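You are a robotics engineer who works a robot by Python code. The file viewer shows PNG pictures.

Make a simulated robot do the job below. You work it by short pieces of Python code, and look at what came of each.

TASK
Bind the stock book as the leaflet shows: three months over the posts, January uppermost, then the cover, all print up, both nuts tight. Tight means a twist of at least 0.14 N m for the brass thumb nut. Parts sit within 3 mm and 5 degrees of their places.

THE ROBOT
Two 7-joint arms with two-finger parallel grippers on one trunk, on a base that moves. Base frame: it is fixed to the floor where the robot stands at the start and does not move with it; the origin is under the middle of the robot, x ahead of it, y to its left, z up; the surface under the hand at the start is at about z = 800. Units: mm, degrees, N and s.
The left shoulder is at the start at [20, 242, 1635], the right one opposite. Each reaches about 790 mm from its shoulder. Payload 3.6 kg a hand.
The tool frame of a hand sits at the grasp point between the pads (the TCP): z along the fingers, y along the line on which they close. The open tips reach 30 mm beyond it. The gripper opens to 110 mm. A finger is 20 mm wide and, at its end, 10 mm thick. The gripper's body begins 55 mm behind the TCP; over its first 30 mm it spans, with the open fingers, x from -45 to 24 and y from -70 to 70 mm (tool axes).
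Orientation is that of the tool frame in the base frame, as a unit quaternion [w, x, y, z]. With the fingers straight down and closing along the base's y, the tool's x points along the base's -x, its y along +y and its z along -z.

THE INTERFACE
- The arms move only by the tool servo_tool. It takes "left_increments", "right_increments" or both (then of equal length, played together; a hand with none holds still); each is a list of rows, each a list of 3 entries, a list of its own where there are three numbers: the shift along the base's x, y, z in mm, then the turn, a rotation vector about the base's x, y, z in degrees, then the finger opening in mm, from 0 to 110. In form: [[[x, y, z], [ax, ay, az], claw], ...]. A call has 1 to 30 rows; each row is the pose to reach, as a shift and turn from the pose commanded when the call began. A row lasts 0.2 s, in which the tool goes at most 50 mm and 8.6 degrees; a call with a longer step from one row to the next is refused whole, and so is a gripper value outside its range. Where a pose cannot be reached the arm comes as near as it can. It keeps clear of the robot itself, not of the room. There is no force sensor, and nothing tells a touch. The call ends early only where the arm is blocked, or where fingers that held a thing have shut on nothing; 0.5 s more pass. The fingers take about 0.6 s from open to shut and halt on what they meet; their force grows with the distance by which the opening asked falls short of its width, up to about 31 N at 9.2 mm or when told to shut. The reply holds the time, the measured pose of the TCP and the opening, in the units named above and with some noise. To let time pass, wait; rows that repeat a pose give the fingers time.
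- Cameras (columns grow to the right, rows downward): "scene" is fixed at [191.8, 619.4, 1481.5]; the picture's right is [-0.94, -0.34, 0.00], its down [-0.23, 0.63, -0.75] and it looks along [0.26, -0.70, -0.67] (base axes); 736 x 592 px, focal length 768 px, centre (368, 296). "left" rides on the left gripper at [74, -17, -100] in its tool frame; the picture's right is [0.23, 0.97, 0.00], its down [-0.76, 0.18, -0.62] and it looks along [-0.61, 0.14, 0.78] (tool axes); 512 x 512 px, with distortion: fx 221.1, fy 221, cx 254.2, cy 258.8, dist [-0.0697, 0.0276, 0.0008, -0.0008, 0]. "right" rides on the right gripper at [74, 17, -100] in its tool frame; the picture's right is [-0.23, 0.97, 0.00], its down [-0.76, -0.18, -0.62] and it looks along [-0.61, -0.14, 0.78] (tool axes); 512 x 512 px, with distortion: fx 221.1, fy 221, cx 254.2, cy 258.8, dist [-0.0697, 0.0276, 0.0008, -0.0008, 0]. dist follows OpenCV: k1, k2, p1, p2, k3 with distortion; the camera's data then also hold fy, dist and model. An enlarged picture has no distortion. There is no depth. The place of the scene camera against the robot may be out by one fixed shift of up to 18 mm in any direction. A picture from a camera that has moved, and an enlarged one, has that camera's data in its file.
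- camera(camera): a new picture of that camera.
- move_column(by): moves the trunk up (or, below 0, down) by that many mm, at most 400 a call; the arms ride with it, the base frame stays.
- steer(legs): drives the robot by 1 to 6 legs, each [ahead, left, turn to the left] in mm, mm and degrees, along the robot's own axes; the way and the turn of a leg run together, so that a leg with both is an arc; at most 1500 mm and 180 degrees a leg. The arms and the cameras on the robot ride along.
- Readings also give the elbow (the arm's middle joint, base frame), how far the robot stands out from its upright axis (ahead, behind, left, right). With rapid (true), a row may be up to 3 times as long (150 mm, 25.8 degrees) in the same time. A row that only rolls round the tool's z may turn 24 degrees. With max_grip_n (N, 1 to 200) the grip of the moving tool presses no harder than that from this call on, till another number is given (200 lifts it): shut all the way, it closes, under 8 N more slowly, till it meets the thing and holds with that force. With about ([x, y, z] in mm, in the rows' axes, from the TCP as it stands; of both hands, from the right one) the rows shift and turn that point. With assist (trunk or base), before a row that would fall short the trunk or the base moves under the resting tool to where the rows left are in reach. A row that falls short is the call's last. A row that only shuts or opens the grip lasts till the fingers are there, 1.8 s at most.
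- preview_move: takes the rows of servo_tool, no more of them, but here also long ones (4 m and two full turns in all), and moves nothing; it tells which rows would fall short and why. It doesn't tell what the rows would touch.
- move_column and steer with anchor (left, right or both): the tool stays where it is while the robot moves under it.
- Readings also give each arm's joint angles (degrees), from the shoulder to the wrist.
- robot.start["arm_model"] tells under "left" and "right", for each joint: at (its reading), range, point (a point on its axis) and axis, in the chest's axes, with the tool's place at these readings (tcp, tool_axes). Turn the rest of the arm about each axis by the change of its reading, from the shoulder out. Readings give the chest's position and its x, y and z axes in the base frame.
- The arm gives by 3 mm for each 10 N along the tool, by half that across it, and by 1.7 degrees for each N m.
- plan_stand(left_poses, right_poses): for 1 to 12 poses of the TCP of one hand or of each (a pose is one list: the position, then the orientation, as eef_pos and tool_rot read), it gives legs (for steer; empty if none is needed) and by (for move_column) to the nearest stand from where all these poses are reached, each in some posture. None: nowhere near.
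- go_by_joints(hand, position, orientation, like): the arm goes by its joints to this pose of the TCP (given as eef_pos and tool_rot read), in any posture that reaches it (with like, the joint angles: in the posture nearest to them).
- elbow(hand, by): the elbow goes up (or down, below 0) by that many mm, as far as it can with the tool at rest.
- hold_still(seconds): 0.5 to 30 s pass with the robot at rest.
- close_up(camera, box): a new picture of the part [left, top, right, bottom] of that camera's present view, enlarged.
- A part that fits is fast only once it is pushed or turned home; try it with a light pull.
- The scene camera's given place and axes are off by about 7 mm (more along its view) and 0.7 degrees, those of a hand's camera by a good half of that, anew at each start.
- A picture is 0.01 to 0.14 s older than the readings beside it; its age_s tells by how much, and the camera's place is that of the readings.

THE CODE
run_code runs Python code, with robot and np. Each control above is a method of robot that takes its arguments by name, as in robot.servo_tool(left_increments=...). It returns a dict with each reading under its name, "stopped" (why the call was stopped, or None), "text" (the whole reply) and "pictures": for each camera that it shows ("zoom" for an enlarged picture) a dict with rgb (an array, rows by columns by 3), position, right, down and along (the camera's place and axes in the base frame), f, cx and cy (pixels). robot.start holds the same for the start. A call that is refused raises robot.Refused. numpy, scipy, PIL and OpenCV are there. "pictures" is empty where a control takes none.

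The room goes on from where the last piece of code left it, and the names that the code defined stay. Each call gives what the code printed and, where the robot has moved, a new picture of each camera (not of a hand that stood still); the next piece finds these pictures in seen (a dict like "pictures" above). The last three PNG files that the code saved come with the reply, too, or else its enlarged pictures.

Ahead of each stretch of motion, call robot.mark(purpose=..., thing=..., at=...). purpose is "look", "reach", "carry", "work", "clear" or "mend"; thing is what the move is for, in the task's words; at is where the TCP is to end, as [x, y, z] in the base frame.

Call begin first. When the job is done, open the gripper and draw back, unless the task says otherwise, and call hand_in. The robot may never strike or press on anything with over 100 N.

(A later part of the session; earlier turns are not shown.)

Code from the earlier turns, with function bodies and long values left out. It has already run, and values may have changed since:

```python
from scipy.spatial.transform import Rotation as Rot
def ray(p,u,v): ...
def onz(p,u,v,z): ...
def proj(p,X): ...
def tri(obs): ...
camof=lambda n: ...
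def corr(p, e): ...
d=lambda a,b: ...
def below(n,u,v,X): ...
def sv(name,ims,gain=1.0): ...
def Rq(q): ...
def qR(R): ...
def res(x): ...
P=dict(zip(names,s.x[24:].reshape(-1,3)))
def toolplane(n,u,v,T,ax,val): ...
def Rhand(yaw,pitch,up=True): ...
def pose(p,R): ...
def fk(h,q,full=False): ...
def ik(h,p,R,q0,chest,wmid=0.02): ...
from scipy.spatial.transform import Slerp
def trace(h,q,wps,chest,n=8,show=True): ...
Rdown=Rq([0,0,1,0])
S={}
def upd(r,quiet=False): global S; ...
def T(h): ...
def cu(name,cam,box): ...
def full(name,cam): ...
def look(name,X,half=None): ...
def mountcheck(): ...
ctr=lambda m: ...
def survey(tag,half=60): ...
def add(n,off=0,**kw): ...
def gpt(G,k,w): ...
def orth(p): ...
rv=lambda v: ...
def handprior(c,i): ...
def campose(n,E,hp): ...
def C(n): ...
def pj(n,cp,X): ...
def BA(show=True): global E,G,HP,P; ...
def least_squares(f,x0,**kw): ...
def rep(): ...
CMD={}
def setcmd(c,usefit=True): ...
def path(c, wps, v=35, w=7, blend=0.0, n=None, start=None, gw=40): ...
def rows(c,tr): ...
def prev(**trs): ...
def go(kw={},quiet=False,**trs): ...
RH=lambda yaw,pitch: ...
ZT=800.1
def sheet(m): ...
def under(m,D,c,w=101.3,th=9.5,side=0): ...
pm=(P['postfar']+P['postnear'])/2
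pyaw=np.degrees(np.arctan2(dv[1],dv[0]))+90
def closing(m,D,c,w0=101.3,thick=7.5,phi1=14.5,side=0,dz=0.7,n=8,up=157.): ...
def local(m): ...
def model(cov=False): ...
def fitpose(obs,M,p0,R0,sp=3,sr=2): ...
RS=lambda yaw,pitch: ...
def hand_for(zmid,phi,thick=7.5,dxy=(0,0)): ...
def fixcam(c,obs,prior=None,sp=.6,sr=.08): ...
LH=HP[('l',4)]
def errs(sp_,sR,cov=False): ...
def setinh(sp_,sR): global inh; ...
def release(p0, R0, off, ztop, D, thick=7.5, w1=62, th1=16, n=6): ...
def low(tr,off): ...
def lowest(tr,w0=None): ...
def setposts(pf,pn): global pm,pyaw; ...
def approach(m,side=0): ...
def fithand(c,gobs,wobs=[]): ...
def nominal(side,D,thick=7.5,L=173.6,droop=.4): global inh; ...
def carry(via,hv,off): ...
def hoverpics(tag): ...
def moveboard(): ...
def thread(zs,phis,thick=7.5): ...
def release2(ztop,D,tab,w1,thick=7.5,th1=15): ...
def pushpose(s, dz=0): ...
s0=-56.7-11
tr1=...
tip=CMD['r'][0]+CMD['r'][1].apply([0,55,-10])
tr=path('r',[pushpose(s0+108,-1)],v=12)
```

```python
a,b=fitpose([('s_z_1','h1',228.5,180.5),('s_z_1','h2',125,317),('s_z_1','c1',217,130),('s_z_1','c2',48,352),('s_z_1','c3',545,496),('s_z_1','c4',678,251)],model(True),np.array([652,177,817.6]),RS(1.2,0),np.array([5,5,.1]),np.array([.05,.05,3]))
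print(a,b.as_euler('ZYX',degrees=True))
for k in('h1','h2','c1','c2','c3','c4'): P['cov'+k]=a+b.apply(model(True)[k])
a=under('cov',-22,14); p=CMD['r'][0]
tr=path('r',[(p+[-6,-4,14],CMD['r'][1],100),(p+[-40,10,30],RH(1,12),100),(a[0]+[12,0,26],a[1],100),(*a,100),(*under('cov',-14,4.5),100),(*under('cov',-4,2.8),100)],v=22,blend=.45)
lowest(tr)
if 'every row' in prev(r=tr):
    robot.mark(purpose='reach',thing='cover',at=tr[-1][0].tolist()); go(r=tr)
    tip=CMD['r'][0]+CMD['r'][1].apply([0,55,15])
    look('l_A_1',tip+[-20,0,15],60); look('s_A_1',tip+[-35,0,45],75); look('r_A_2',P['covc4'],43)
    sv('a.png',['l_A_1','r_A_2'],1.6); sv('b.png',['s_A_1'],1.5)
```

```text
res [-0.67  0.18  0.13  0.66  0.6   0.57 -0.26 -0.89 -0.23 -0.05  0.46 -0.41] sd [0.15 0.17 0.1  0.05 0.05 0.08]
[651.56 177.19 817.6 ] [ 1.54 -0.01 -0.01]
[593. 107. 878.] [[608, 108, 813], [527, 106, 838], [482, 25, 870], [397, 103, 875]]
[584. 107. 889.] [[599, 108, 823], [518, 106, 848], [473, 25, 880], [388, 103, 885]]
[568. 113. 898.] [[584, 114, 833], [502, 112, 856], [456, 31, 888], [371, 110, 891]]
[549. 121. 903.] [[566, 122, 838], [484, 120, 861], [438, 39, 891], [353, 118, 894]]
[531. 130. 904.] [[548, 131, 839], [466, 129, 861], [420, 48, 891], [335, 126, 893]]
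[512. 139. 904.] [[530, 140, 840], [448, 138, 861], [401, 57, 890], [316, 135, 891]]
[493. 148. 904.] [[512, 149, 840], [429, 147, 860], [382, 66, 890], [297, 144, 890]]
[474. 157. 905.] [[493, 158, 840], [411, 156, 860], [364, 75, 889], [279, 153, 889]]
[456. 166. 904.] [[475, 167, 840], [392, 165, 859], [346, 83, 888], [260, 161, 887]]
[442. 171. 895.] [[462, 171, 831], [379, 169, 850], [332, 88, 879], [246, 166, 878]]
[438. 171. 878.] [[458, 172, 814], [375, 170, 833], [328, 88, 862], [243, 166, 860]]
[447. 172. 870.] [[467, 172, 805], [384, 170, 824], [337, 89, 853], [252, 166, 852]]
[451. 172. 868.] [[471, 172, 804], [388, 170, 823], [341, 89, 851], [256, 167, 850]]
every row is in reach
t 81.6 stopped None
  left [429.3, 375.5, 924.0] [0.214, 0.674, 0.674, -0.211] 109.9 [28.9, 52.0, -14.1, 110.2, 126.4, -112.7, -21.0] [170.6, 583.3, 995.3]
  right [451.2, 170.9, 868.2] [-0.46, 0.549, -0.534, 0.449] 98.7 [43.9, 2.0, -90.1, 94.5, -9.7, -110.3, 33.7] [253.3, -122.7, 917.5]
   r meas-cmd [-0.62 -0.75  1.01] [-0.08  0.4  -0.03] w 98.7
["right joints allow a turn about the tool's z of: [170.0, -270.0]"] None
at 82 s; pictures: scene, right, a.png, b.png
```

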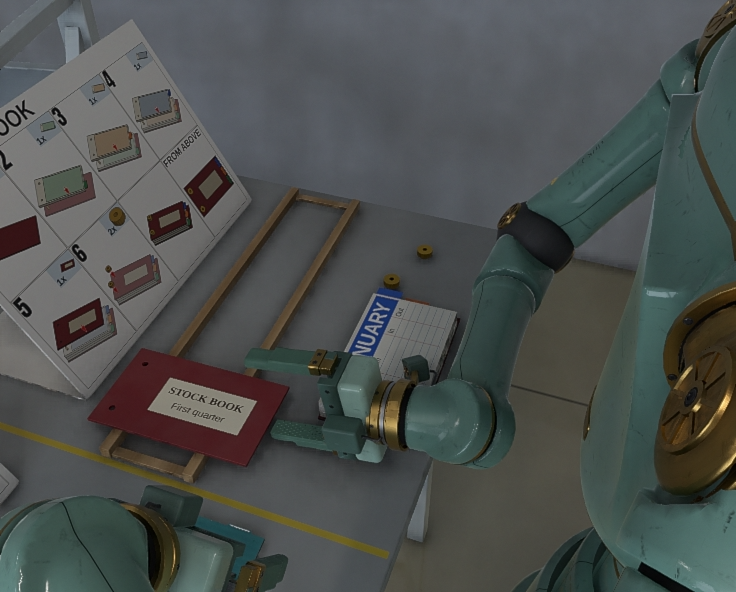

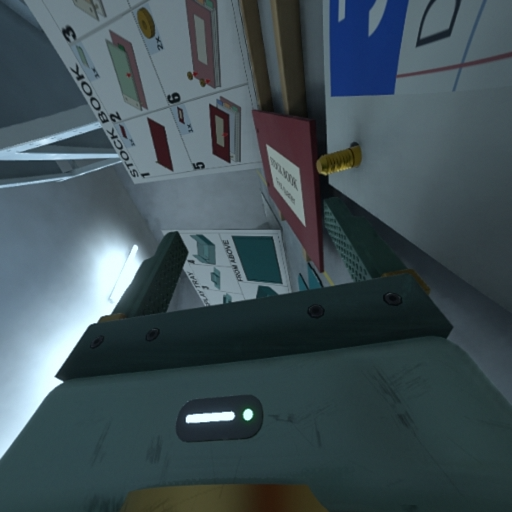

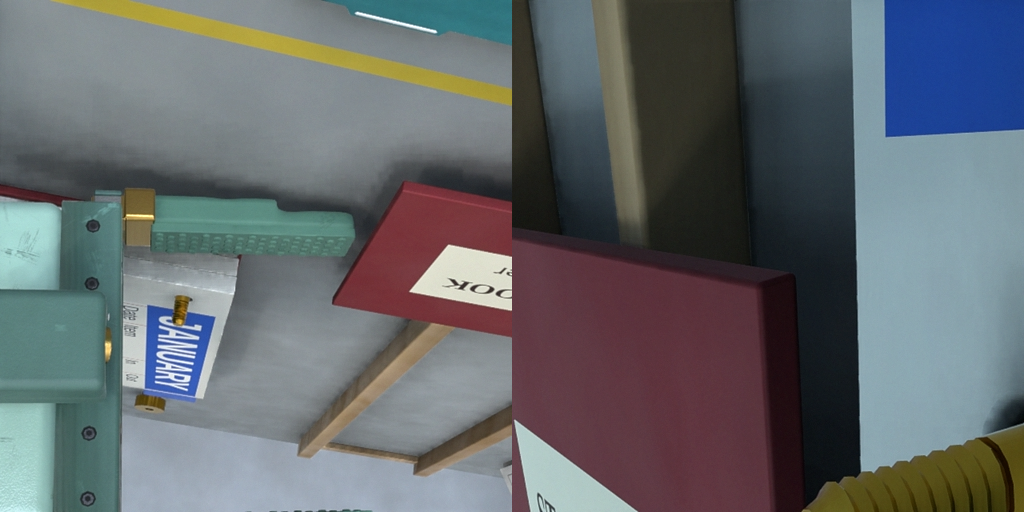

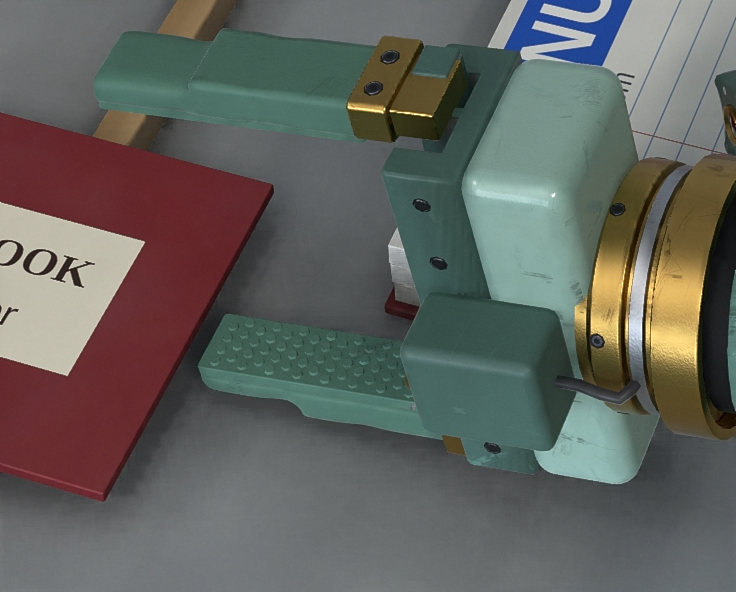

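```python
fixcam('l',[('l_A_1','covc4',331,303),('l_A_1','covc3',402,190),('l_A_1','nutA',148.5,408.5),('l_A_1','postfar',178.5,324)],LH,.3,.06)
t,R=fithand('r',[('l_A_1',('so',-1,1),93.5,225.5),('l_A_1',('si',-1,1),92,283.5),('l_A_1',('si',-1,-1),89,433),('l_A_1',('so',-1,-1),87.5,499),('s_A_1',('so',-1,-1),421,205),('s_A_1',('si',-1,-1),438,263),('s_A_1',('so',-1,1),491.5,447),('s_A_1',('cl',1,-1),390,56.5),('s_A_1',('cl',-1,-1),373.5,88.5)],[('r_A_2','covc4',759-512,283),('r_A_2',P['covc4']-[0,0,3.4],796-512,274)])
tt=t+R.apply([0,49.35,30]); print('tip top',tt)
cc=2.8-(tt[2]-9.86-ZT)+1.0; print('cmd c',cc)
if -2<cc<2.2:
    tr=[(*under('cov',-2.5,(cc+2.8)/2-.5),100),(*under('cov',-1,cc),100)]; tr+=path('r',[(*under('cov',24,cc),100)],n=4,start=tr[-1])+closing('cov',24,cc+1.28,w0=98.7,thick=3.4,phi1=15,dz=0,up=161)
    robot.mark(purpose='reach',thing='cover',at=tr[-1][0].tolist()); go(r=tr)
    look('s_B_1',[555,172,835],105); sv('b.png',['s_B_1'],1.5)
```

```text
cam l [-1.02 -1.4   0.18  0.53 -0.05  0.81] res [ -7.18   4.39  -5.46   1.67  28.78 -13.11  -8.16   3.04]
  res [-2.75 -0.22 -2.53 -0.63 -2.83 -0.63 -2.78 -1.   -1.13 -0.83 -1.49 -1.14 -1.98 -1.36 -1.91  0.15 -1.96 -0.6  -0.15  0.42 -1.29 -0.22] 
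  act-cmd [ 0.33 -1.84  0.14] [-0.1   0.2  -0.03]
tip top [473.07 170.45 814.1 ]
cmd c -0.34449366339226817
t 85.1 stopped None
  left [429.3, 375.4, 924.0] [0.214, 0.674, 0.674, -0.211] 109.9 [28.9, 52.0, -14.1, 110.2, 126.4, -112.7, -21.0] [170.6, 583.3, 995.3]
  right [477.1, 172.4, 859.3] [-0.435, 0.569, -0.553, 0.425] 3.0 [46.5, 1.4, -88.1, 91.6, -3.7, -106.3, 31.6] [270.2, -119.4, 923.0]
   r meas-cmd [-0.71 -0.38 -0.32] [-0.19 -0.06 -0.  ] w 3.0
["right joints allow a turn about the tool's z of: [150.0, -260.0]"] None
at 85 s; pictures: scene, right, b.png
```

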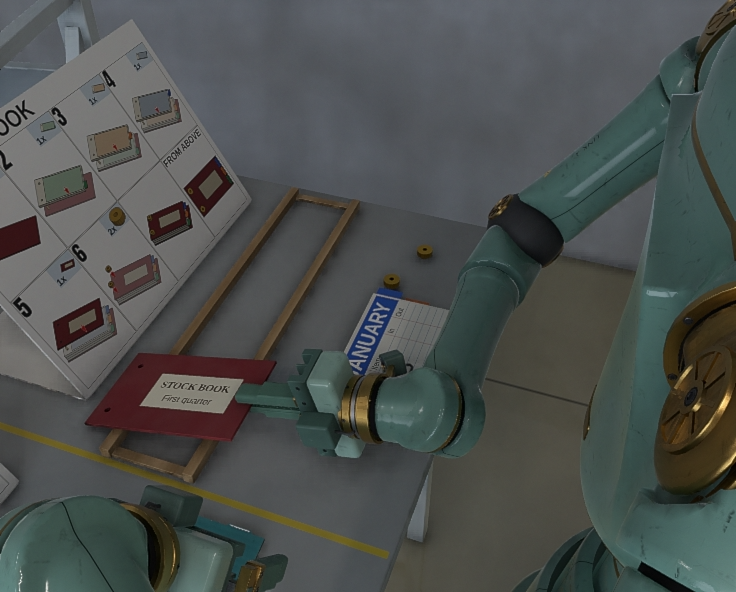

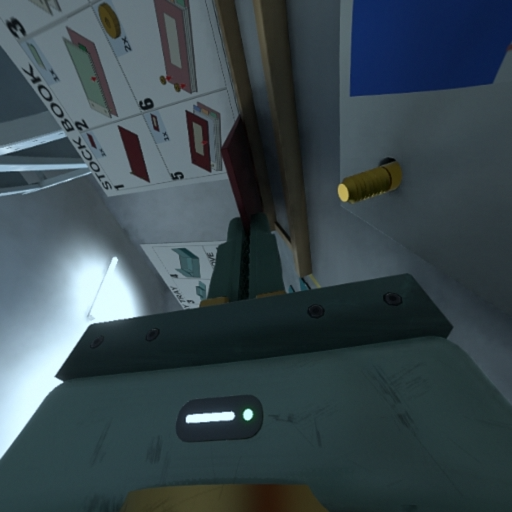

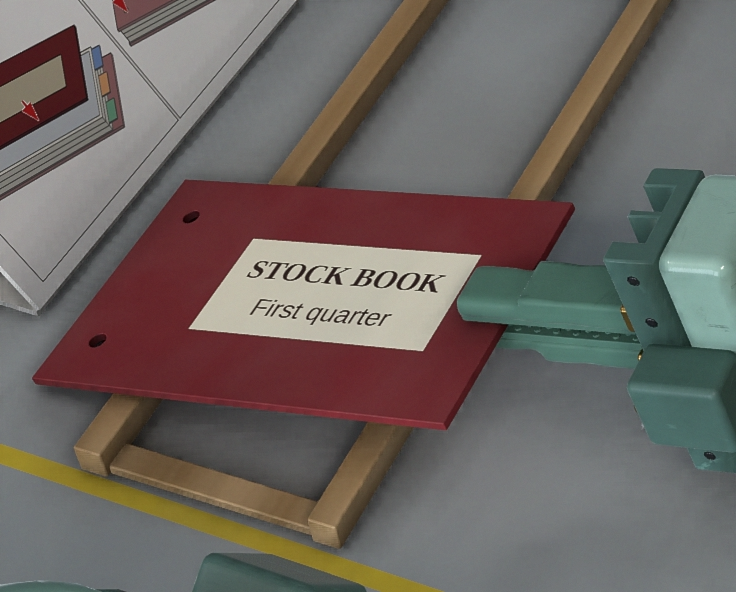

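```python
tp,tR=CMD['r'][0]+[-.6,-.6,-.4],CMD['r'][1]
obs=[('s_B_1','h1',191,217),('s_B_1','h2',97.5,341),('s_B_1','c1',185,180),('s_B_1','c2',32,378),('s_B_1','c3',446,424),('s_B_1','c4',573,202)]
sp_,sR=fitpose(obs,model(True),tp+tR.apply([0,-1.7,185]),RS(1.5,14.8),np.array([5,.5,2]))
inh=(tR.inv().apply(sp_-tp),tR.inv()*sR); print(sR.as_euler('ZYX',degrees=True),inh[0])
off=np.array([-.7,-1.2,-.7]); hv=hand_for(847,6,3.4); p=hv[0]-off
tr=path('r',[(CMD['r'][0]+[-3,2,46],RH(2,9),0),(np.array([465,-10,915.]),RH(22,8),0),(p+[25,5,27],RH(68,5),0),(p+[0,0,14],hv[1],0),(p,hv[1],0)],v=23,w=6,blend=.9); print(len(tr))
if 'every row' in prev(r=tr):
    robot.mark(purpose='carry',thing='cover',at=hv[0].tolist()); go(r=tr); hoverpics('C')
```

```text
res [-0.42  0.19  0.47 -0.31 -0.22 -0.55  0.45  0.33 -0.37 -0.43  0.24  0.52] sd [0.44 0.41 0.63 0.19 0.13 0.1 ]
[ 1.63 14.56 -0.06] [ -0.22  -1.42 189.1 ]
25
every row is in reach
t 90.6 stopped None
  left [429.3, 375.2, 924.1] [0.214, 0.674, 0.674, -0.211] 109.9 [28.8, 52.0, -14.1, 110.2, 126.4, -112.7, -21.1] [170.6, 583.3, 995.3]
  right [385.3, -70.9, 869.7] [-0.664, 0.747, 0.01, -0.005] 3.0 [88.5, 56.2, -133.5, 98.8, -141.5, -61.8, 135.4] [258.2, -389.5, 1115.4]
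   r meas-cmd [ 0.18 -0.66 -0.07] [-0.24 -0.38 -0.08] w 3.0
["right joints allow a turn about the tool's z of: [40.0, -320.0]"] None
at 91 s; pictures: scene, right, a.png, b.png
```

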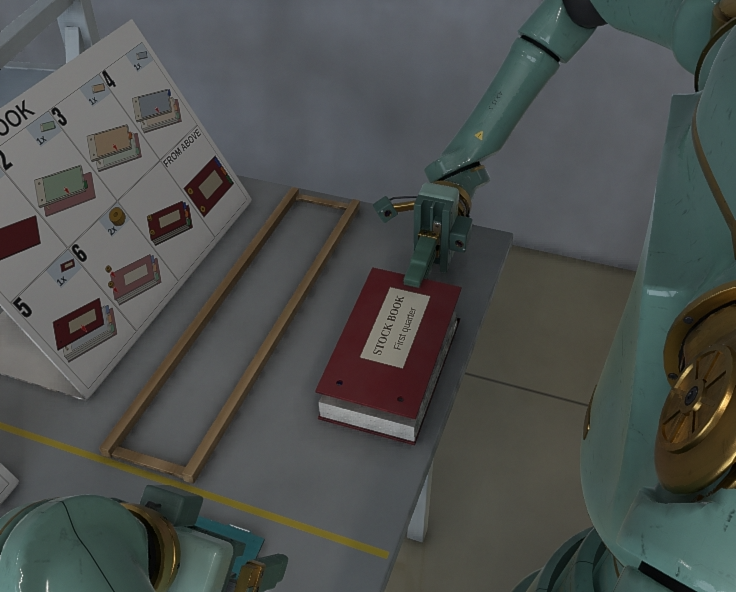

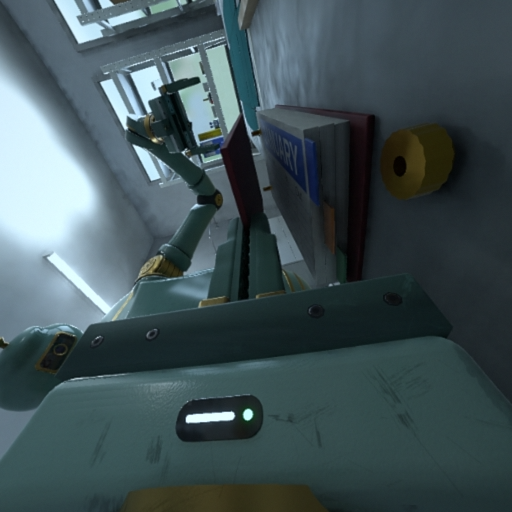

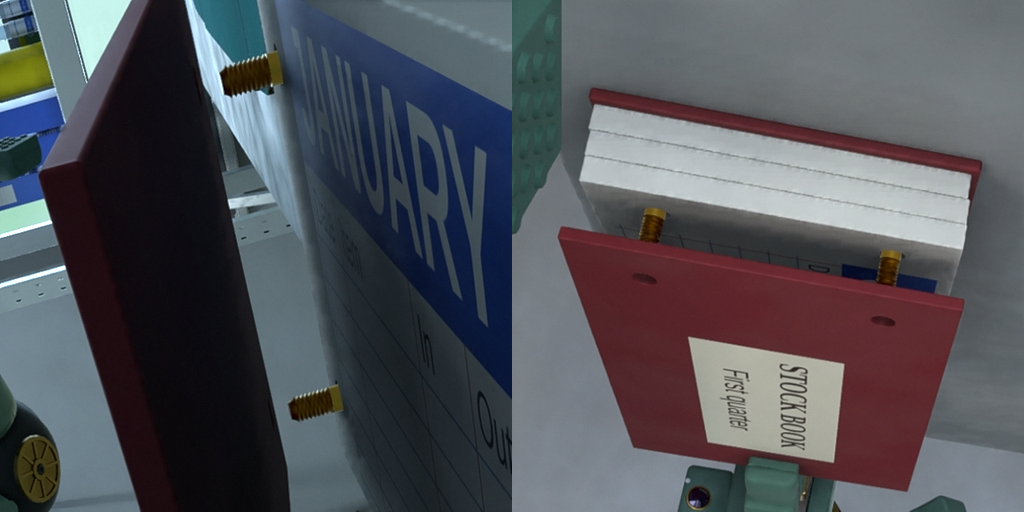

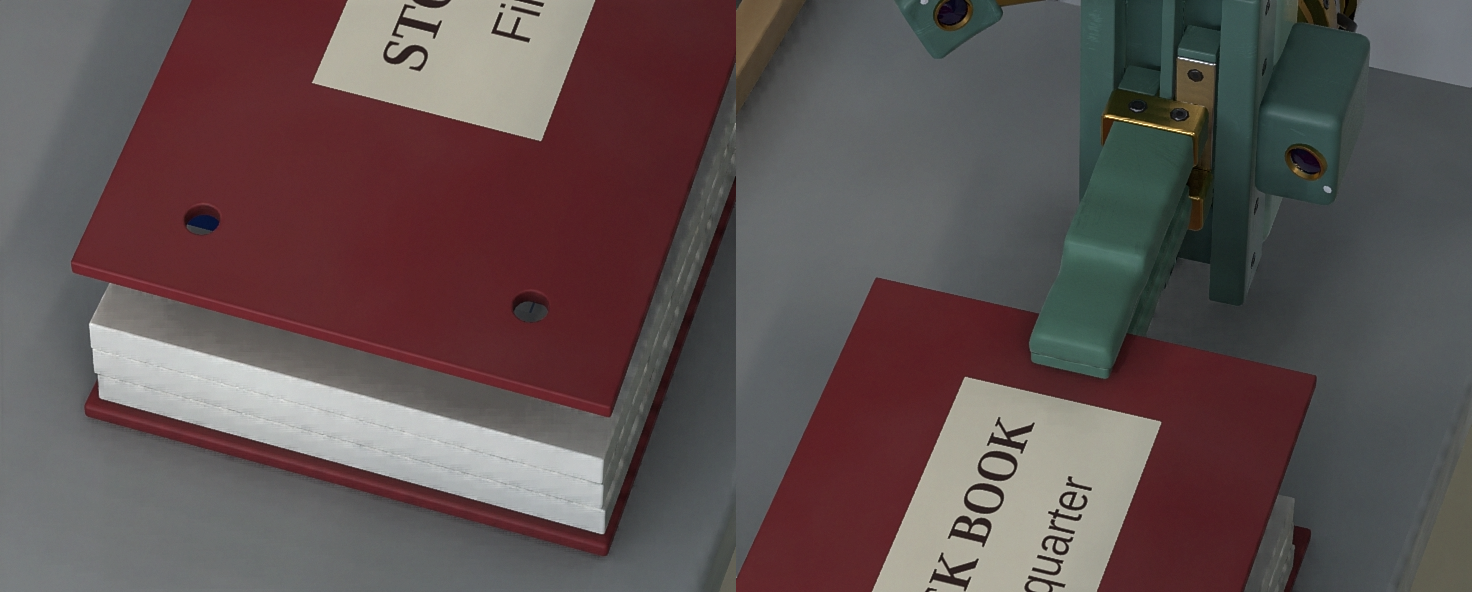

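```python
fixcam('l',[('l_C_1','b_nearL',589-512,97),('l_C_1','b_farL',982-512,171)],LH,.3,.05)
print('scene check',proj(C('s_C_1'),[P['b_farL'],P['b_nearL']]))
obs=[('s_C_1','h1',202.5,219.5),('s_C_1','h2',531,306),('s_C_1','c1',71,262),('s_C_1','c2',611,407),('s_C_2','c4',876-736,278),('s_C_2','c3',1317-736,375),
('l_C_1','h2',644.5-512,278.5),('l_C_1','h1',883-512,321),('l_C_1','c2',558-512,237),('l_C_1','c1',964-512,310),('l_C_1','c4',908-512,492),('l_C_1','c3',633-512,448),('l_C_1','b2',561-512,226),('l_C_1','b1',965-512,298)]
sp_,sR=fitpose(obs,model(True),pm+[0,0,9],RS(pyaw,6),10,5); errs(sp_,sR,True)
setinh(sp_,sR)
w=thread([844.5,843.5,842,839.5,836,833,831],[6,6,6.1,6.2,6.6,7.2,7.6],3.4); low(w,off)
if np.linalg.norm((sp_-pm)[:2])<4 and 'every row' in prev(r=w):
    robot.mark(purpose='carry',thing='cover',at=w[-1][0].tolist()); go(r=w)
    look('s_D_1',pm+[0,0,-8],55); sv('b.png',['s_D_1'],1.4)
```

```text
cam l [-0.15 -0.11 -0.19  0.02 -0.   -0.01] res [ 1.17 -0.15 -1.51 -0.21]
scene check [[ 84.57 404.  ]
 [605.44 545.94]]
  res [-0.26  0.68 -0.37  0.63  0.19 -0.01 -0.63 -0.46  0.12 -0.92 -0.68 -0.42  0.09 -0.42  0.24 -0.84  0.19  0.36 -1.5  -0.35 -1.27 -0.87  0.16 -0.57  0.42  0.61
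 -0.88  1.04] sd [0.06 0.14 0.11 0.06 0.09 0.04]
ypr [91.09  6.86 -0.17] hole bottoms - post tops [ 1.07 -1.39  5.25] [ 1.26 -1.05  5.05]
[384.5  -69.55 864.48] 7 body 814.4 tip 847.3 step 845.2
[384.5  -69.55 863.48] 7 body 813.4 tip 846.3 step 844.2
[384.49 -69.52 862.31] 7 body 812.3 tip 845.1 step 843.0
[384.49 -69.48 860.13] 7 body 810.3 tip 842.9 step 840.9
[384.49 -69.34 857.93] 7 body 808.5 tip 840.5 step 838.7
[384.48 -69.1  856.87] 7 body 808.1 tip 839.1 step 837.6
[384.48 -68.92 856.17] 7 body 807.8 tip 838.2 step 836.9
every row is in reach
t 92.2 stopped None
  left [429.4, 375.3, 924.0] [0.214, 0.674, 0.674, -0.211] 109.9 [28.8, 52.0, -14.1, 110.2, 126.4, -112.7, -21.1] [170.6, 583.3, 995.3]
  right [384.9, -69.8, 854.7] [-0.662, 0.749, 0.008, -0.009] 3.0 [86.5, 54.5, -133.3, 96.4, -140.8, -62.8, 135.1] [268.8, -382.4, 1110.0]
   r meas-cmd [-0.62 -1.54 -0.9 ] [ 0.17 -0.02 -0.07] w 3.0
["right joints allow a turn about the tool's z of: [40.0, -320.0]"] None
at 92 s; pictures: scene, right, b.png
```

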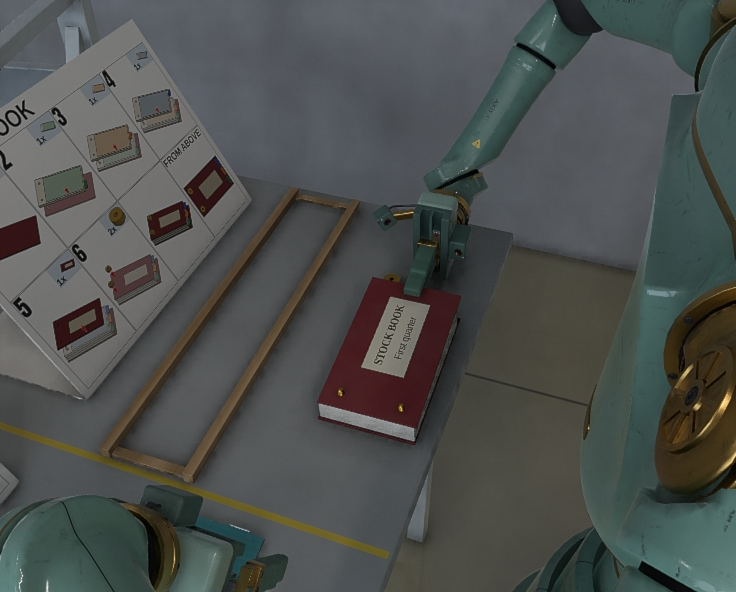

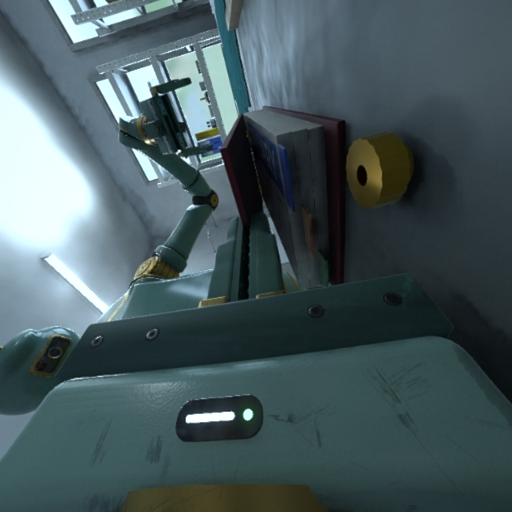

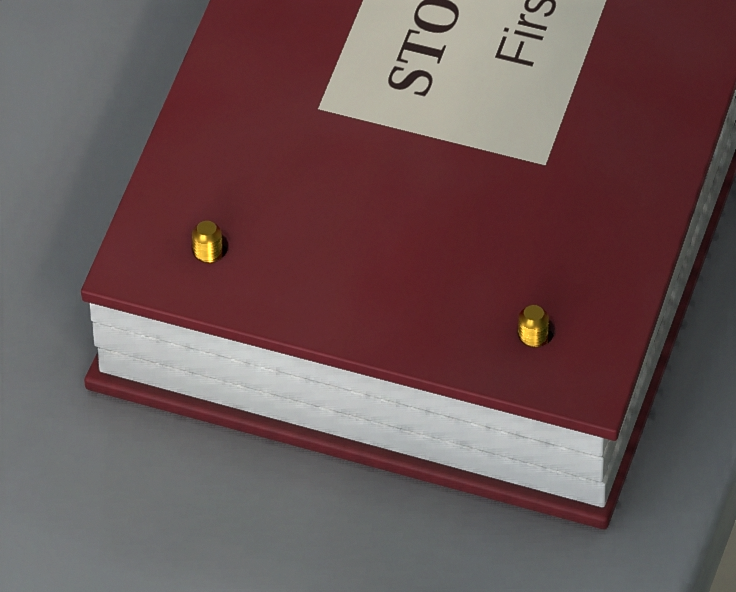

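```python
rel=release2(825.7,16,0,32,thick=3.2,th1=14); rel[0]=(rel[0][0],rel[0][1],8.); rel[1]=(rel[1][0],rel[1][1],12.5); low(rel,off)
if 'every row' in prev(r=rel):
    robot.mark(purpose='clear',thing='cover',at=rel[-1][0].tolist()); go(r=rel)
    look('s_E_1',pm+[0,0,-20],55); look('s_E_2',[383,-75,815],65); sv('b.png',['s_E_1','s_E_2'],1.4); look('l_E_1',pm+[0,0,-10],43); look('r_E_1',pm,43); look('r_E_2',P['nutA'],50); sv('a.png',['l_E_1','r_E_1','r_E_2'],1.5)
```

```text
[384.48 -68.92 856.17] 8 body 807.8 tip 837.8 step 836.6
[384.48 -68.88 856.53] 12 body 808.7 tip 835.7 step 834.7
[384.48 -68.6  857.71] 16 body 811.7 tip 834.1 step 834.0
[384.47 -68.08 858.96] 23 body 815.1 tip 831.4 step 832.3
[384.44 -67.43 860.05] 29 body 818.1 tip 829.0 step 830.7
[384.42 -66.95 860.69] 32 body 819.9 tip 827.5 step 829.8
[384.47 -68.87 860.69] 32 body 819.9 tip 827.5 step 829.8
[384.6  -73.35 860.69] 32 body 819.9 tip 827.5 step 829.8
[384.74 -78.46 860.69] 32 body 819.9 tip 827.5 step 829.8
[384.89 -83.94 860.69] 32 body 819.9 tip 827.5 step 829.8
[385.05 -89.94 861.69] 32 body 820.9 tip 828.5 step 830.8
[385.16 -93.94 863.69] 32 body 822.9 tip 830.5 step 832.8
every row is in reach
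t 95.2 stopped None
  left [429.3, 375.3, 924.1] [0.214, 0.674, 0.674, -0.211] 109.9 [28.8, 52.0, -14.1, 110.2, 126.4, -112.7, -21.1] [170.6, 583.3, 995.3]
  right [384.3, -94.5, 864.2] [-0.615, 0.788, 0.011, -0.007] 31.7 [95.1, 58.2, -139.3, 100.0, -147.3, -57.7, 138.1] [258.3, -397.9, 1138.1]
   r meas-cmd [-0.73 -0.85  0.21] [ 0.03 -0.19 -0.12] w 31.7
["right joints allow a turn about the tool's z of: [30.0, -320.0]"] None
at 95 s; pictures: scene, right, b.png, a.png
```

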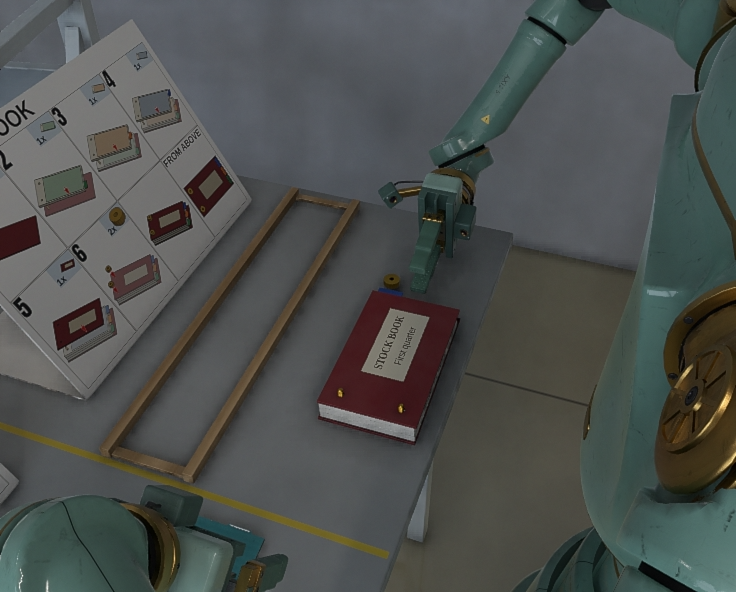

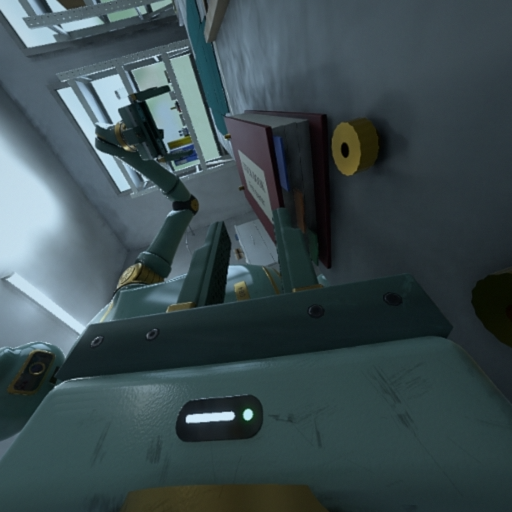

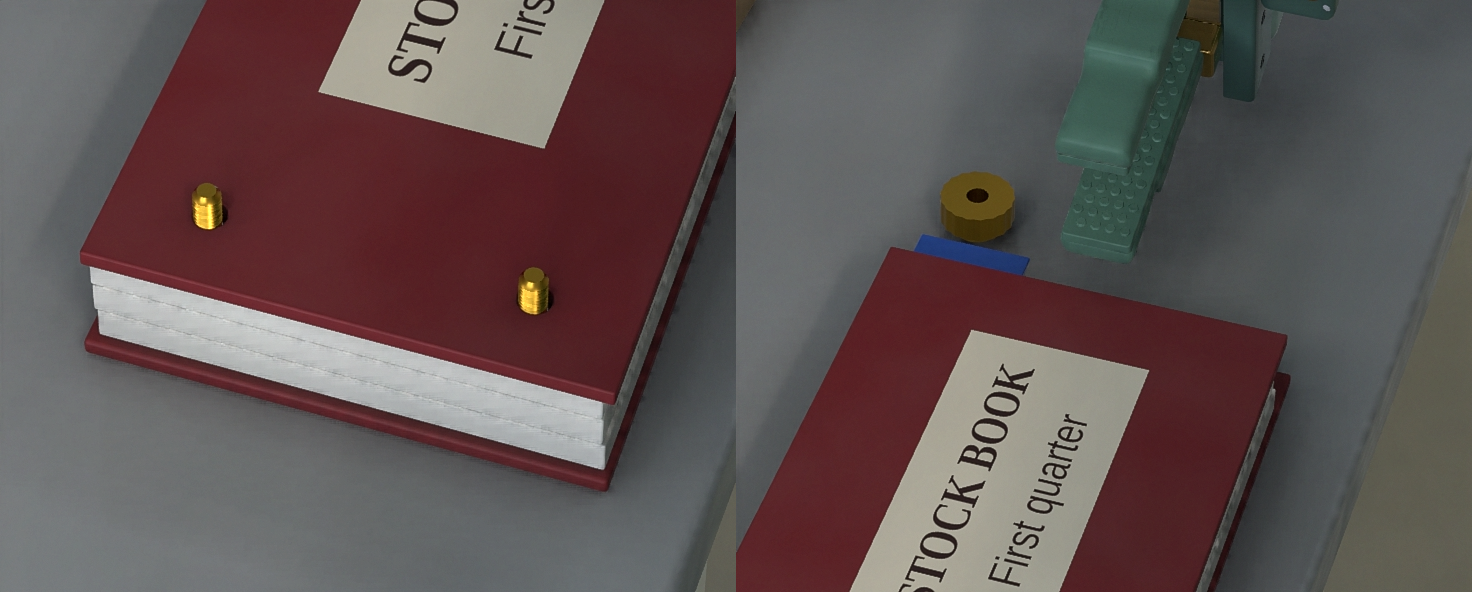

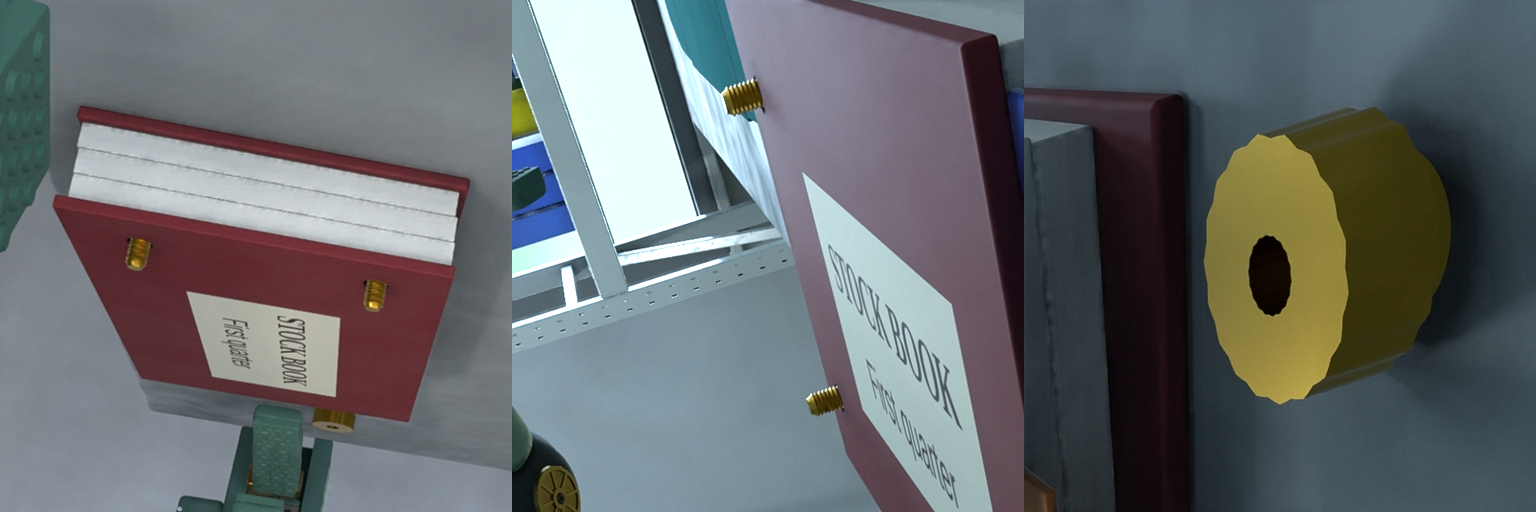

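```python
setposts(onz(C('s_E_1'),206.5,188.5,839.6),onz(C('s_E_1'),534.5,273.5,839.6)); moveboard()
fixcam('l',[('l_E_1','b_nearL',77,115),('l_E_1','b_farL',469,189),('l_E_1','postnear',134.5,268.5),('l_E_1','postfar',373,309.5),('l_E_1','nutA',332.5,426.5)],LH,.3,.05)
obs=[('s_E_1','c1',80,251),('s_E_1','c2',613,393),('s_E_2','c4',890-736,247),('s_E_2','c3',1288-736,335),('l_E_1','c2',53,205),('l_E_1','c1',454,279),('l_E_1','c4',410,421),('l_E_1','c3',140,378)]
sp_,sR=fitpose(obs,model(True),np.r_[pm[:2],829],RS(pyaw,0),5,3); print(sp_,sp_-pm,sR.as_euler('ZYX',degrees=True)); ZC=sp_[2]
def chest(): return np.array(S['chest position']),Rot.from_matrix(np.array(S['chest axes']).T)
def trace2(h,q,wps,n=8):
    cp,cR=chest(); p0,R0=fk(h,q); R0=Rot.from_matrix(R0)
    for nm,p1,R1 in wps:
        p1=cR.inv().apply(np.array(p1,float)-cp); R1=cR.inv()*R1; sl=Slerp([0,1],Rot.concatenate([R0,R1])); worst=0
        for t in np.linspace(0,1,n+1)[1:]:
            q,e_=ik(h,p0+(p1-p0)*t,sl(t),q,np.zeros(3)); worst=max(worst,e_)
        print(f'{nm:7s}',np.round(q),'err',round(worst,1),'elbow',np.round(cR.apply(fk(h,q,True)[2][3])+cp)); p0,R0=p1,R1
    return q
RD=lambda a:Rot.from_euler('z',a-180,degrees=True)*Rdown   # a: bearing of tool x (camera side)
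q=trace2('right',np.array(S['right_joint angles']),[('a',[420,-100,895],RH(50,20)),('b',[432,-107,890],RH(20,55)),('nutA',[432,-107,833],RD(-90)),('nutA',[432,-107,833],RD(0)),('far',[414.7,117,865],RD(0)),('near',[344.7,115,865],RD(0)),('nutB',[409,-182,833],RD(0))])
```

```text
[379.71 116.26 839.6 ] 91.37927614952063 70.05595821678578
  cam l [-2.14  0.03  1.11  0.65  0.19  0.96] res [ -5.58   1.5   -7.46   5.07  -8.33   1.5   -8.16   4.1   39.87 -17.22]
  res [-0.31 -1.18 -0.74 -4.15 -3.09  1.58 -6.74  0.51  1.27 -2.87 -3.35 -2.6  -9.45  1.5  -5.42 -1.01] sd [0.09 0.2  0.19 0.06 0.1  0.05]
[380.79 113.26 828.24] [  1.08  -2.99 -11.36] [91.67 -0.3  -0.05]
a       [  79.   75. -115.  126.  -73.  -18.   53.] err 0.0 elbow [ 173. -436. 1124.]
b       [ 119.   50. -144.  135.   40.  -56.   20.] err 0.0 elbow [ 285. -370. 1222.]
nutA    [ 116.   32. -143.  111.  102.  -52.   -3.] err 0.0 elbow [ 345. -292. 1228.]
nutA    [ 111.   37. -135.  111.  101.  -60.  -91.] err 0.0 elbow [ 338. -311. 1206.]
far     [ 110.    1. -124.   97.  116.  -65.  -72.] err 0.0 elbow [ 386. -124. 1214.]
near    [ 113.   -1. -125.  111.  108.  -61.  -57.] err 0.0 elbow [ 382. -112. 1231.]
nutB    [ 117.   48. -144.  116.   97.  -57. -100.] err 0.0 elbow [ 293. -364. 1216.]
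at 95 s; pictures: none, as the robot has not moved
```

```python
fixcam('l',[('l_E_1','b_nearL',77,115),('l_E_1','b_farL',469,189),('l_E_1','postnear',134.5,268.5),('l_E_1','postfar',373,309.5),('l_E_1','nutB',332.5,426.5)],LH,.3,.05)
sp_,sR=fitpose(obs,model(True),np.r_[pm[:2],829],RS(pyaw,0),5,3); print(sp_,sp_-pm,sR.as_euler('ZYX',degrees=True)); ZC=sp_[2]
setcmd('l'); print(CMD['l'][0])
RL=lambda yaw,th:Rot.from_euler('ZY',[yaw,th],degrees=True)*Rot.from_matrix(np.array([[0,0,-1],[0,1,0],[1,0,0]],float).T)
def lpress(x,y,h,yaw): R=RL(yaw,30); return np.array([x,y,ZC+h])-R.apply([10,0,30]),R,0
off=np.array([-.6,-.7,-.4])
nA=np.r_[P['nutA'][:2],0]
tr_r=path('r',[(np.array([395,-105,888.]),RH(80,11),32),(np.array([435,-107,900.]),RH(25,14),32),(np.array([432,-107,890.]),RH(15,60),32),(nA+[0,0,868]-off,RD(-60),32),(nA+[0,0,848]-off,RD(-60),32)],v=20,w=7.8,blend=1.0)
tr_l=path('l',[lpress(362,150,30,-80),lpress(362,123,6,-80)],n=len(tr_r),blend=.5)
print(len(tr_r)); prev(r=tr_r,l=tr_l)
ch_=[(nA+[0,0,833],RD(-60),32),(nA+[0,0,885],RD(-50),32),(np.array([414.7,117,880]),RD(85),0),(np.array([414.7,117,865]),RD(85),0)]
prev(r=tr_r+ch_)
for (p,R,g) in tr_l[::3]+tr_l[-1:]: print((p+R.apply([[10,0,30],[100,-17,-108]])).round().tolist())
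```

```text
cam l [-0.05 -0.03 -0.32 -0.01 -0.02 -0.03] res [ 1.33  0.06 -0.72 -0.23  0.04 -0.82 -0.32 -0.26 -0.74  1.11]
  res [-0.99 -0.06  0.59 -0.05  0.75 -0.41 -1.25  0.3   0.12  0.86 -0.56 -1.16 -1.89  0.54  0.89 -0.61] sd [0.09 0.19 0.18 0.06 0.1  0.05]
[379.51 116.27 831.45] [-0.2   0.01 -8.15] [91.39 -0.15 -0.05]
[429.7  375.89 924.1 ]
22
every row is in reach
every row is in reach
[[429.0, 364.0, 893.0], [411.0, 517.0, 954.0]]
[[418.0, 329.0, 888.0], [396.0, 485.0, 937.0]]
[[406.0, 291.0, 882.0], [379.0, 450.0, 919.0]]
[[394.0, 253.0, 876.0], [362.0, 413.0, 901.0]]
[[382.0, 215.0, 871.0], [345.0, 376.0, 883.0]]
[[371.0, 177.0, 865.0], [329.0, 338.0, 865.0]]
[[363.0, 143.0, 853.0], [318.0, 302.0, 845.0]]
[[362.0, 123.0, 837.0], [317.0, 282.0, 829.0]]
[[362.0, 123.0, 837.0], [317.0, 282.0, 829.0]]
at 95 s; pictures: scene
```

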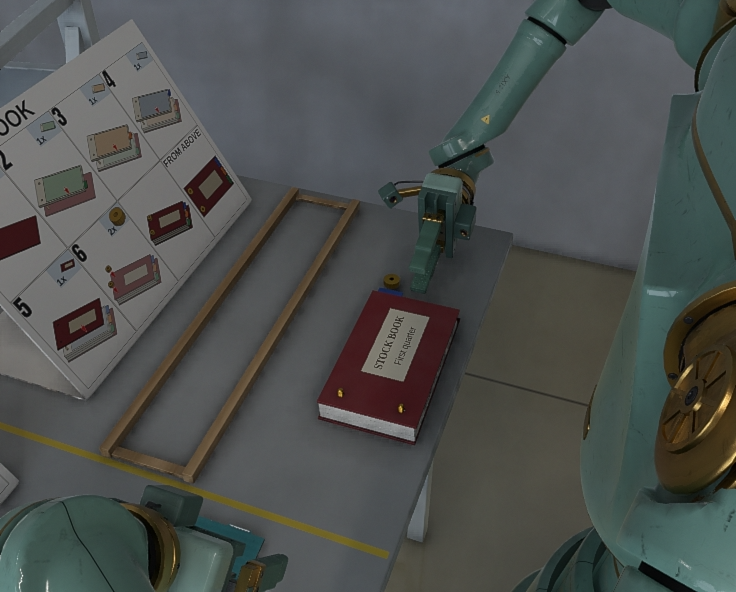

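```python
ZC=831.1
robot.mark(purpose='reach',thing='thumb nut',at=tr_r[-1][0].tolist()); go(r=tr_r,l=tr_l)
look('r_F_1',P['nutA'],43); look('s_F_1',P['nutA']+[0,0,50],55); look('l_F_1',P['postfar']-[0,0,10],43); look('l_F_2',P['postnear']+[5,0,-10],43); look('s_F_2',pm,55)
sv('a.png',['r_F_1','l_F_1','l_F_2'],1.6); sv('b.png',['s_F_1','s_F_2'],1.4)
```

```text
t 100.1 stopped None
  left [357.0, 143.8, 861.3] [0.383, 0.557, 0.663, -0.322] 0.0 [4.4, 16.6, -18.5, 123.9, 87.7, -88.1, -24.5] [77.9, 422.7, 868.8]
  right [432.1, -106.7, 849.3] [0.001, 0.867, -0.498, 0.0] 31.7 [96.9, 45.7, -112.9, 113.1, 101.4, -80.9, -26.9] [313.1, -344.2, 1151.6]
   r meas-cmd [-0.57 -0.65  0.86] [-0.08  0.04  0.23] w 31.7
   l meas-cmd [-1.2   0.53  0.25] [ 0.02  0.06 -0.2 ] w 0.0
["left joints allow a turn about the tool's z of: [140.0, -190.0]", "right joints allow a turn about the tool's z of: [200.0, -140.0]"] None
at 100 s; pictures: scene, right, left, a.png, b.png
```

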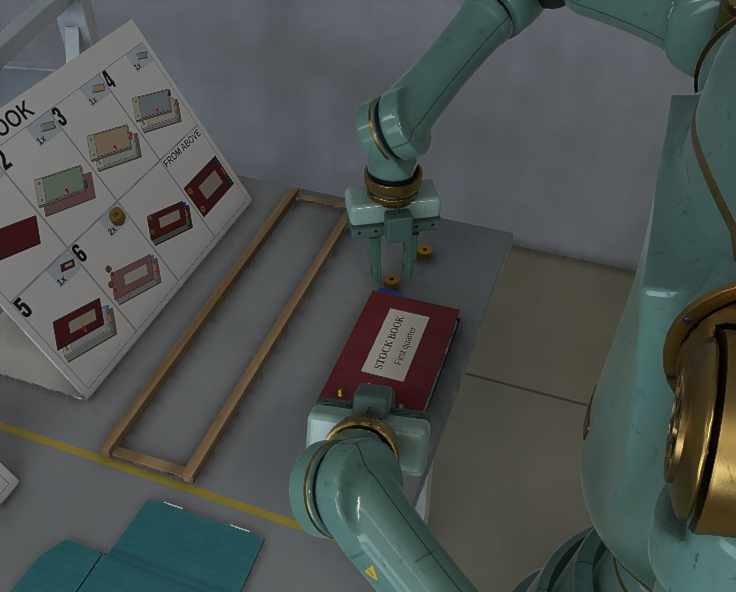

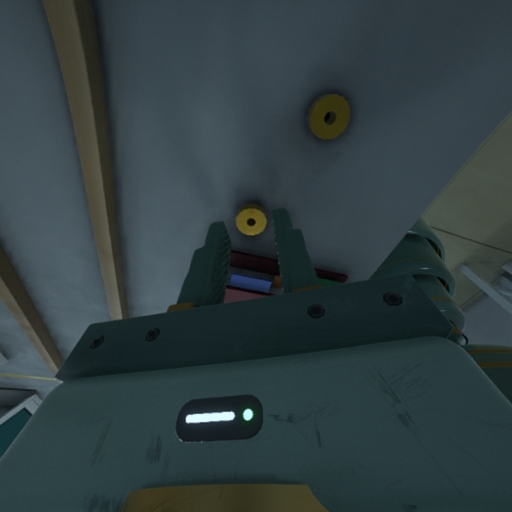

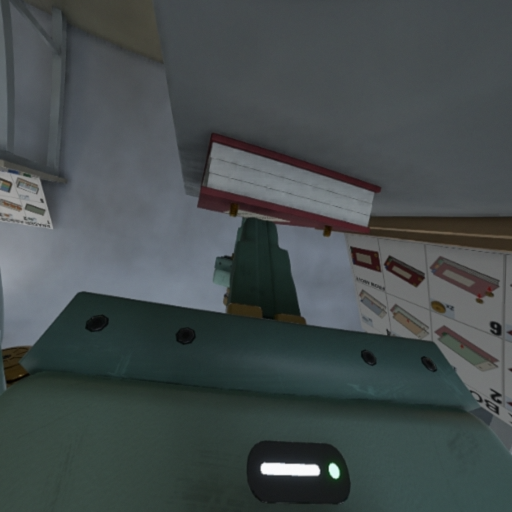

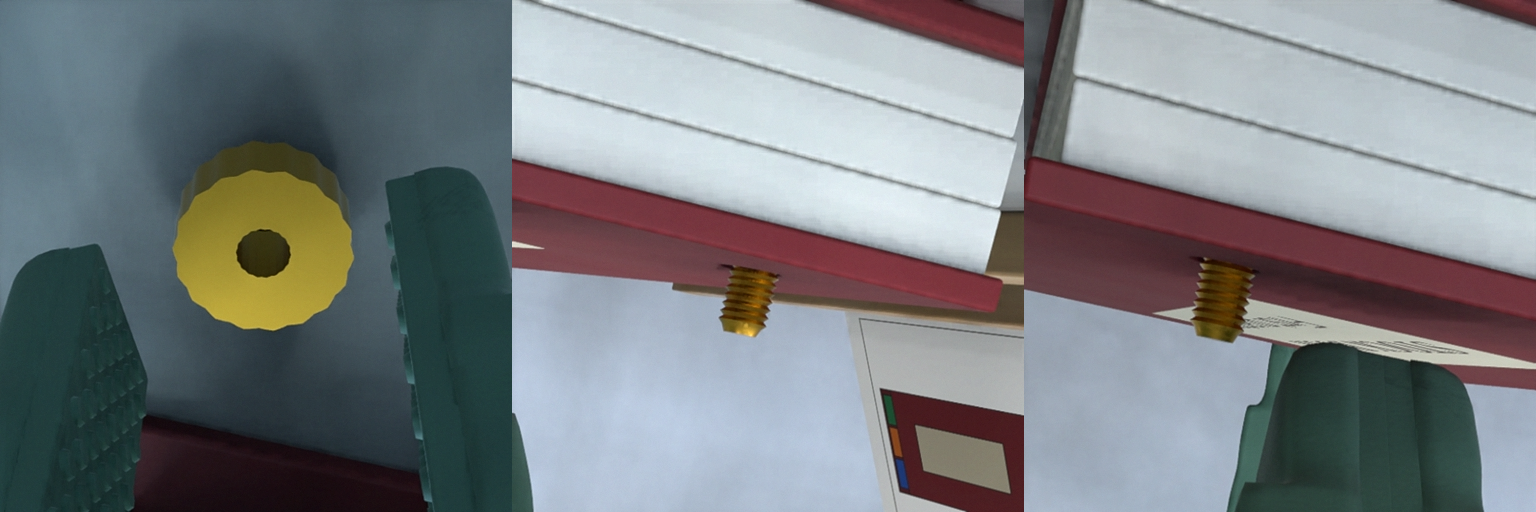

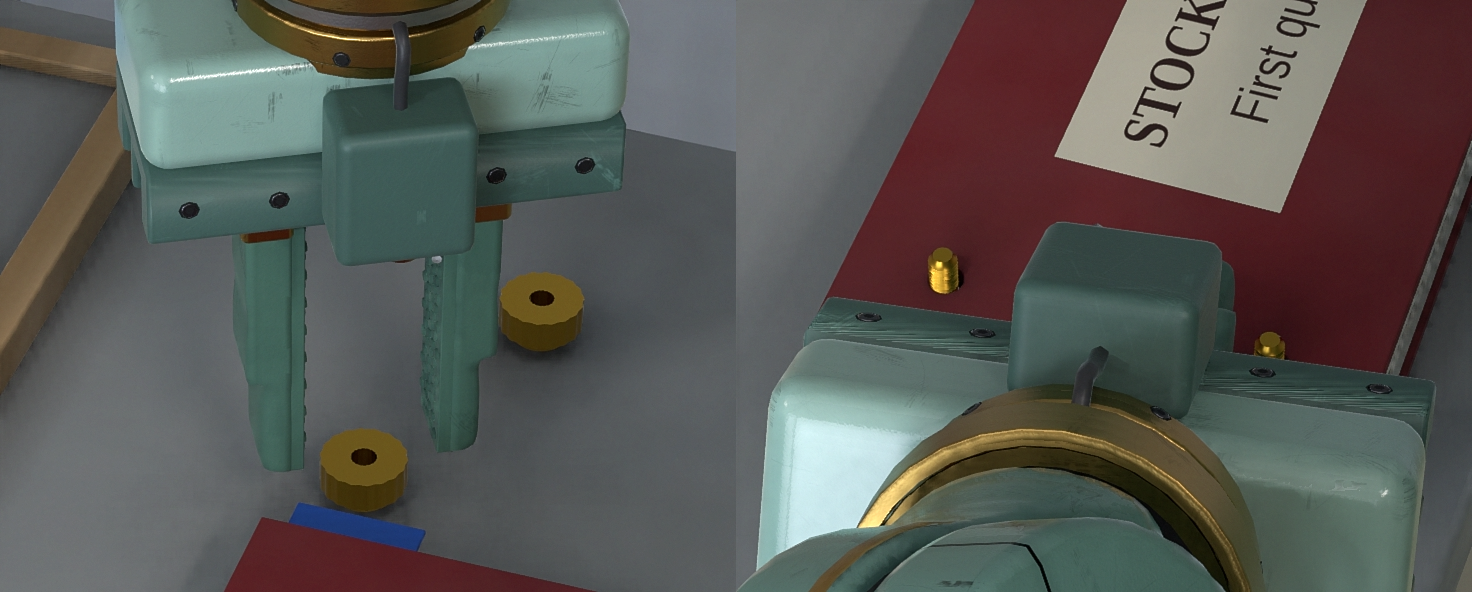

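```python
print(onz(C('s_F_1'),364,456.5,811.9)-P['nutA'],onz(C('s_F_1'),542,298,811.9)-P['nutB'],onz(C('s_F_2'),943-736,253.5,839.6)-P['postfar'])
tR_,RR_=fithand('r',[('s_F_1',('so',-1,-1),189,210),('s_F_1',('si',-1,-1),279,200),('s_F_1',('si',-1,1),496,175),('s_F_1',('so',-1,1),585,165)],[('r_F_1','nutA',263.5,253.5)])
print('nut in tool',RR_.inv().apply(P['nutA']-tR_))
cv=lambda k:sp_+sR.apply(model(True)[k])
tL_,RL_=fithand('l',[('s_F_2',('so',-1,1),132,317),('s_F_2',('si',-1,1),246,333),('s_F_2',('si',-1,-1),526,372),('s_F_2',('so',-1,-1),643,389)],[('l_F_1','postfar',740-512,334.5),('l_F_2','postnear',1216-1024,340),('l_F_1',cv('c1'),995-512,311)])
print('left tip',tL_+RL_.apply([10,0,30]))
print('nut dia',np.linalg.norm(onz(C('r_F_1'),173,250,811.9)-onz(C('r_F_1'),354,254,811.9)),'hole',np.linalg.norm(onz(C('r_F_1'),236.5,253,811.9)-onz(C('r_F_1'),291,254,811.9)))
print('cover top at post',below('l_F_1',752-512,270,P['postfar']),below('l_F_2',1225-1024,264,P['postnear']))
```

```text
[-0.08 -0.05 -0.03] [-0.11  0.17 -0.  ] [-0.15  0.09  0.  ]
  res [ 0.57 -0.27  0.41 -0.38 -0.02  0.23 -0.86  0.3  -0.15 -0.02] 
  act-cmd [-0.26 -0.36  0.77] [-0.09  0.05  0.23]
nut in tool [ 0.09  0.4  37.24]
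  res [ 0.89  0.79  0.25  0.6  -0.18  0.61 -0.74 -0.15  0.03 -0.52 -1.21 -1.51  1.72  0.64] 
  act-cmd [-0.19 -0.16  0.21] [ 0.14  0.07 -0.18]
left tip [361.72 122.89 837.61]
nut dia 21.79956277836178 hole 6.568770997526068
cover top at post [414.37 116.85 831.61] [344.45 115.37 831.78]
at 100 s; pictures: none, as the robot has not moved
```

```python
offr=tR_-CMD['r'][0]; offl=tL_+RL_.apply([10,0,30])-(CMD['l'][0]+CMD['l'][1].apply([10,0,30])); ZC=831.4
g=nA+[0,0,833.6]-offr
tr_r=path('r',[(g,RD(-60),32)],n=4)+[(g,RD(-60),0)]
pl=lpress(362,123,-2.4,-80); pl=(pl[0]-[0,0,offl[2]],pl[1],0)
tr_l=path('l',[pl],n=5)
robot.mark(purpose='reach',thing='thumb nut',at=g.tolist()); go(dict(max_grip_n=22),r=tr_r,l=tr_l)
look('s_G_0',pm,55)
hv=np.r_[P['postfar'][:2],877]-offr
tr=path('r',[(g+[0,0,18],RD(-60),0),(g+[0,3,52],RD(-45),0),(hv+[0,-25,18],RD(75),0),(hv+[0,0,9],RD(88),0),(hv,RD(88),0)],v=20,w=8,blend=.6)
print(len(tr))
if 18<S['right_gripper_width']<23 and 'every row' in prev(r=tr):
    robot.mark(purpose='carry',thing='thumb nut',at=hv.tolist()); go(r=tr)
    look('r_G_1',P['postfar']+[0,0,10],43); look('l_G_1',P['postfar']+[0,0,5],43); look('s_G_1',P['postfar']+[0,0,30],55); look('l_G_2',P['postnear']+[5,0,-5],43)
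    sv('a.png',['r_G_1','l_G_1','l_G_2'],1.6); sv('b.png',['s_G_0','s_G_1'],1.4)
```

```text
t 102.1 stopped None
  left [358.3, 142.2, 854.7] [0.386, 0.556, 0.661, -0.324] 0.0 [3.8, 16.3, -18.3, 122.7, 87.8, -86.9, -26.8] [76.3, 418.0, 868.7]
  right [431.5, -106.3, 832.5] [0.001, 0.867, -0.499, 0.0] 21.2 [94.5, 45.0, -113.1, 111.7, 98.8, -79.3, -27.4] [313.0, -341.9, 1142.7]
   r meas-cmd [-1.26  0.53 -0.31] [-0.11 -0.02  0.13] w 21.2
   l meas-cmd [-0.35 -0.67  2.77] [-0.52 -0.11 -0.12] w 0.0
["left joints allow a turn about the tool's z of: [140.0, -200.0]", "right joints allow a turn about the tool's z of: [200.0, -140.0]"] None
22
every row is in reach
t 106.9 stopped None
  left [358.3, 142.3, 854.7] [0.386, 0.556, 0.661, -0.324] 0.0 [3.8, 16.3, -18.3, 122.5, 87.8, -86.9, -27.0] [77.1, 418.8, 869.5]
  right [415.9, 115.5, 876.9] [0.0, 0.719, 0.695, 0.001] 21.2 [87.9, 10.1, -97.0, 97.8, 108.4, -99.5, -148.2] [381.1, -168.2, 1108.4]
   r meas-cmd [ 0.65 -1.85  0.04] [ 0.04 -0.02  0.  ] w 21.2
["right joints allow a turn about the tool's z of: [360.0, -30.0]"] None
at 107 s; pictures: scene, right, left, a.png, b.png
```

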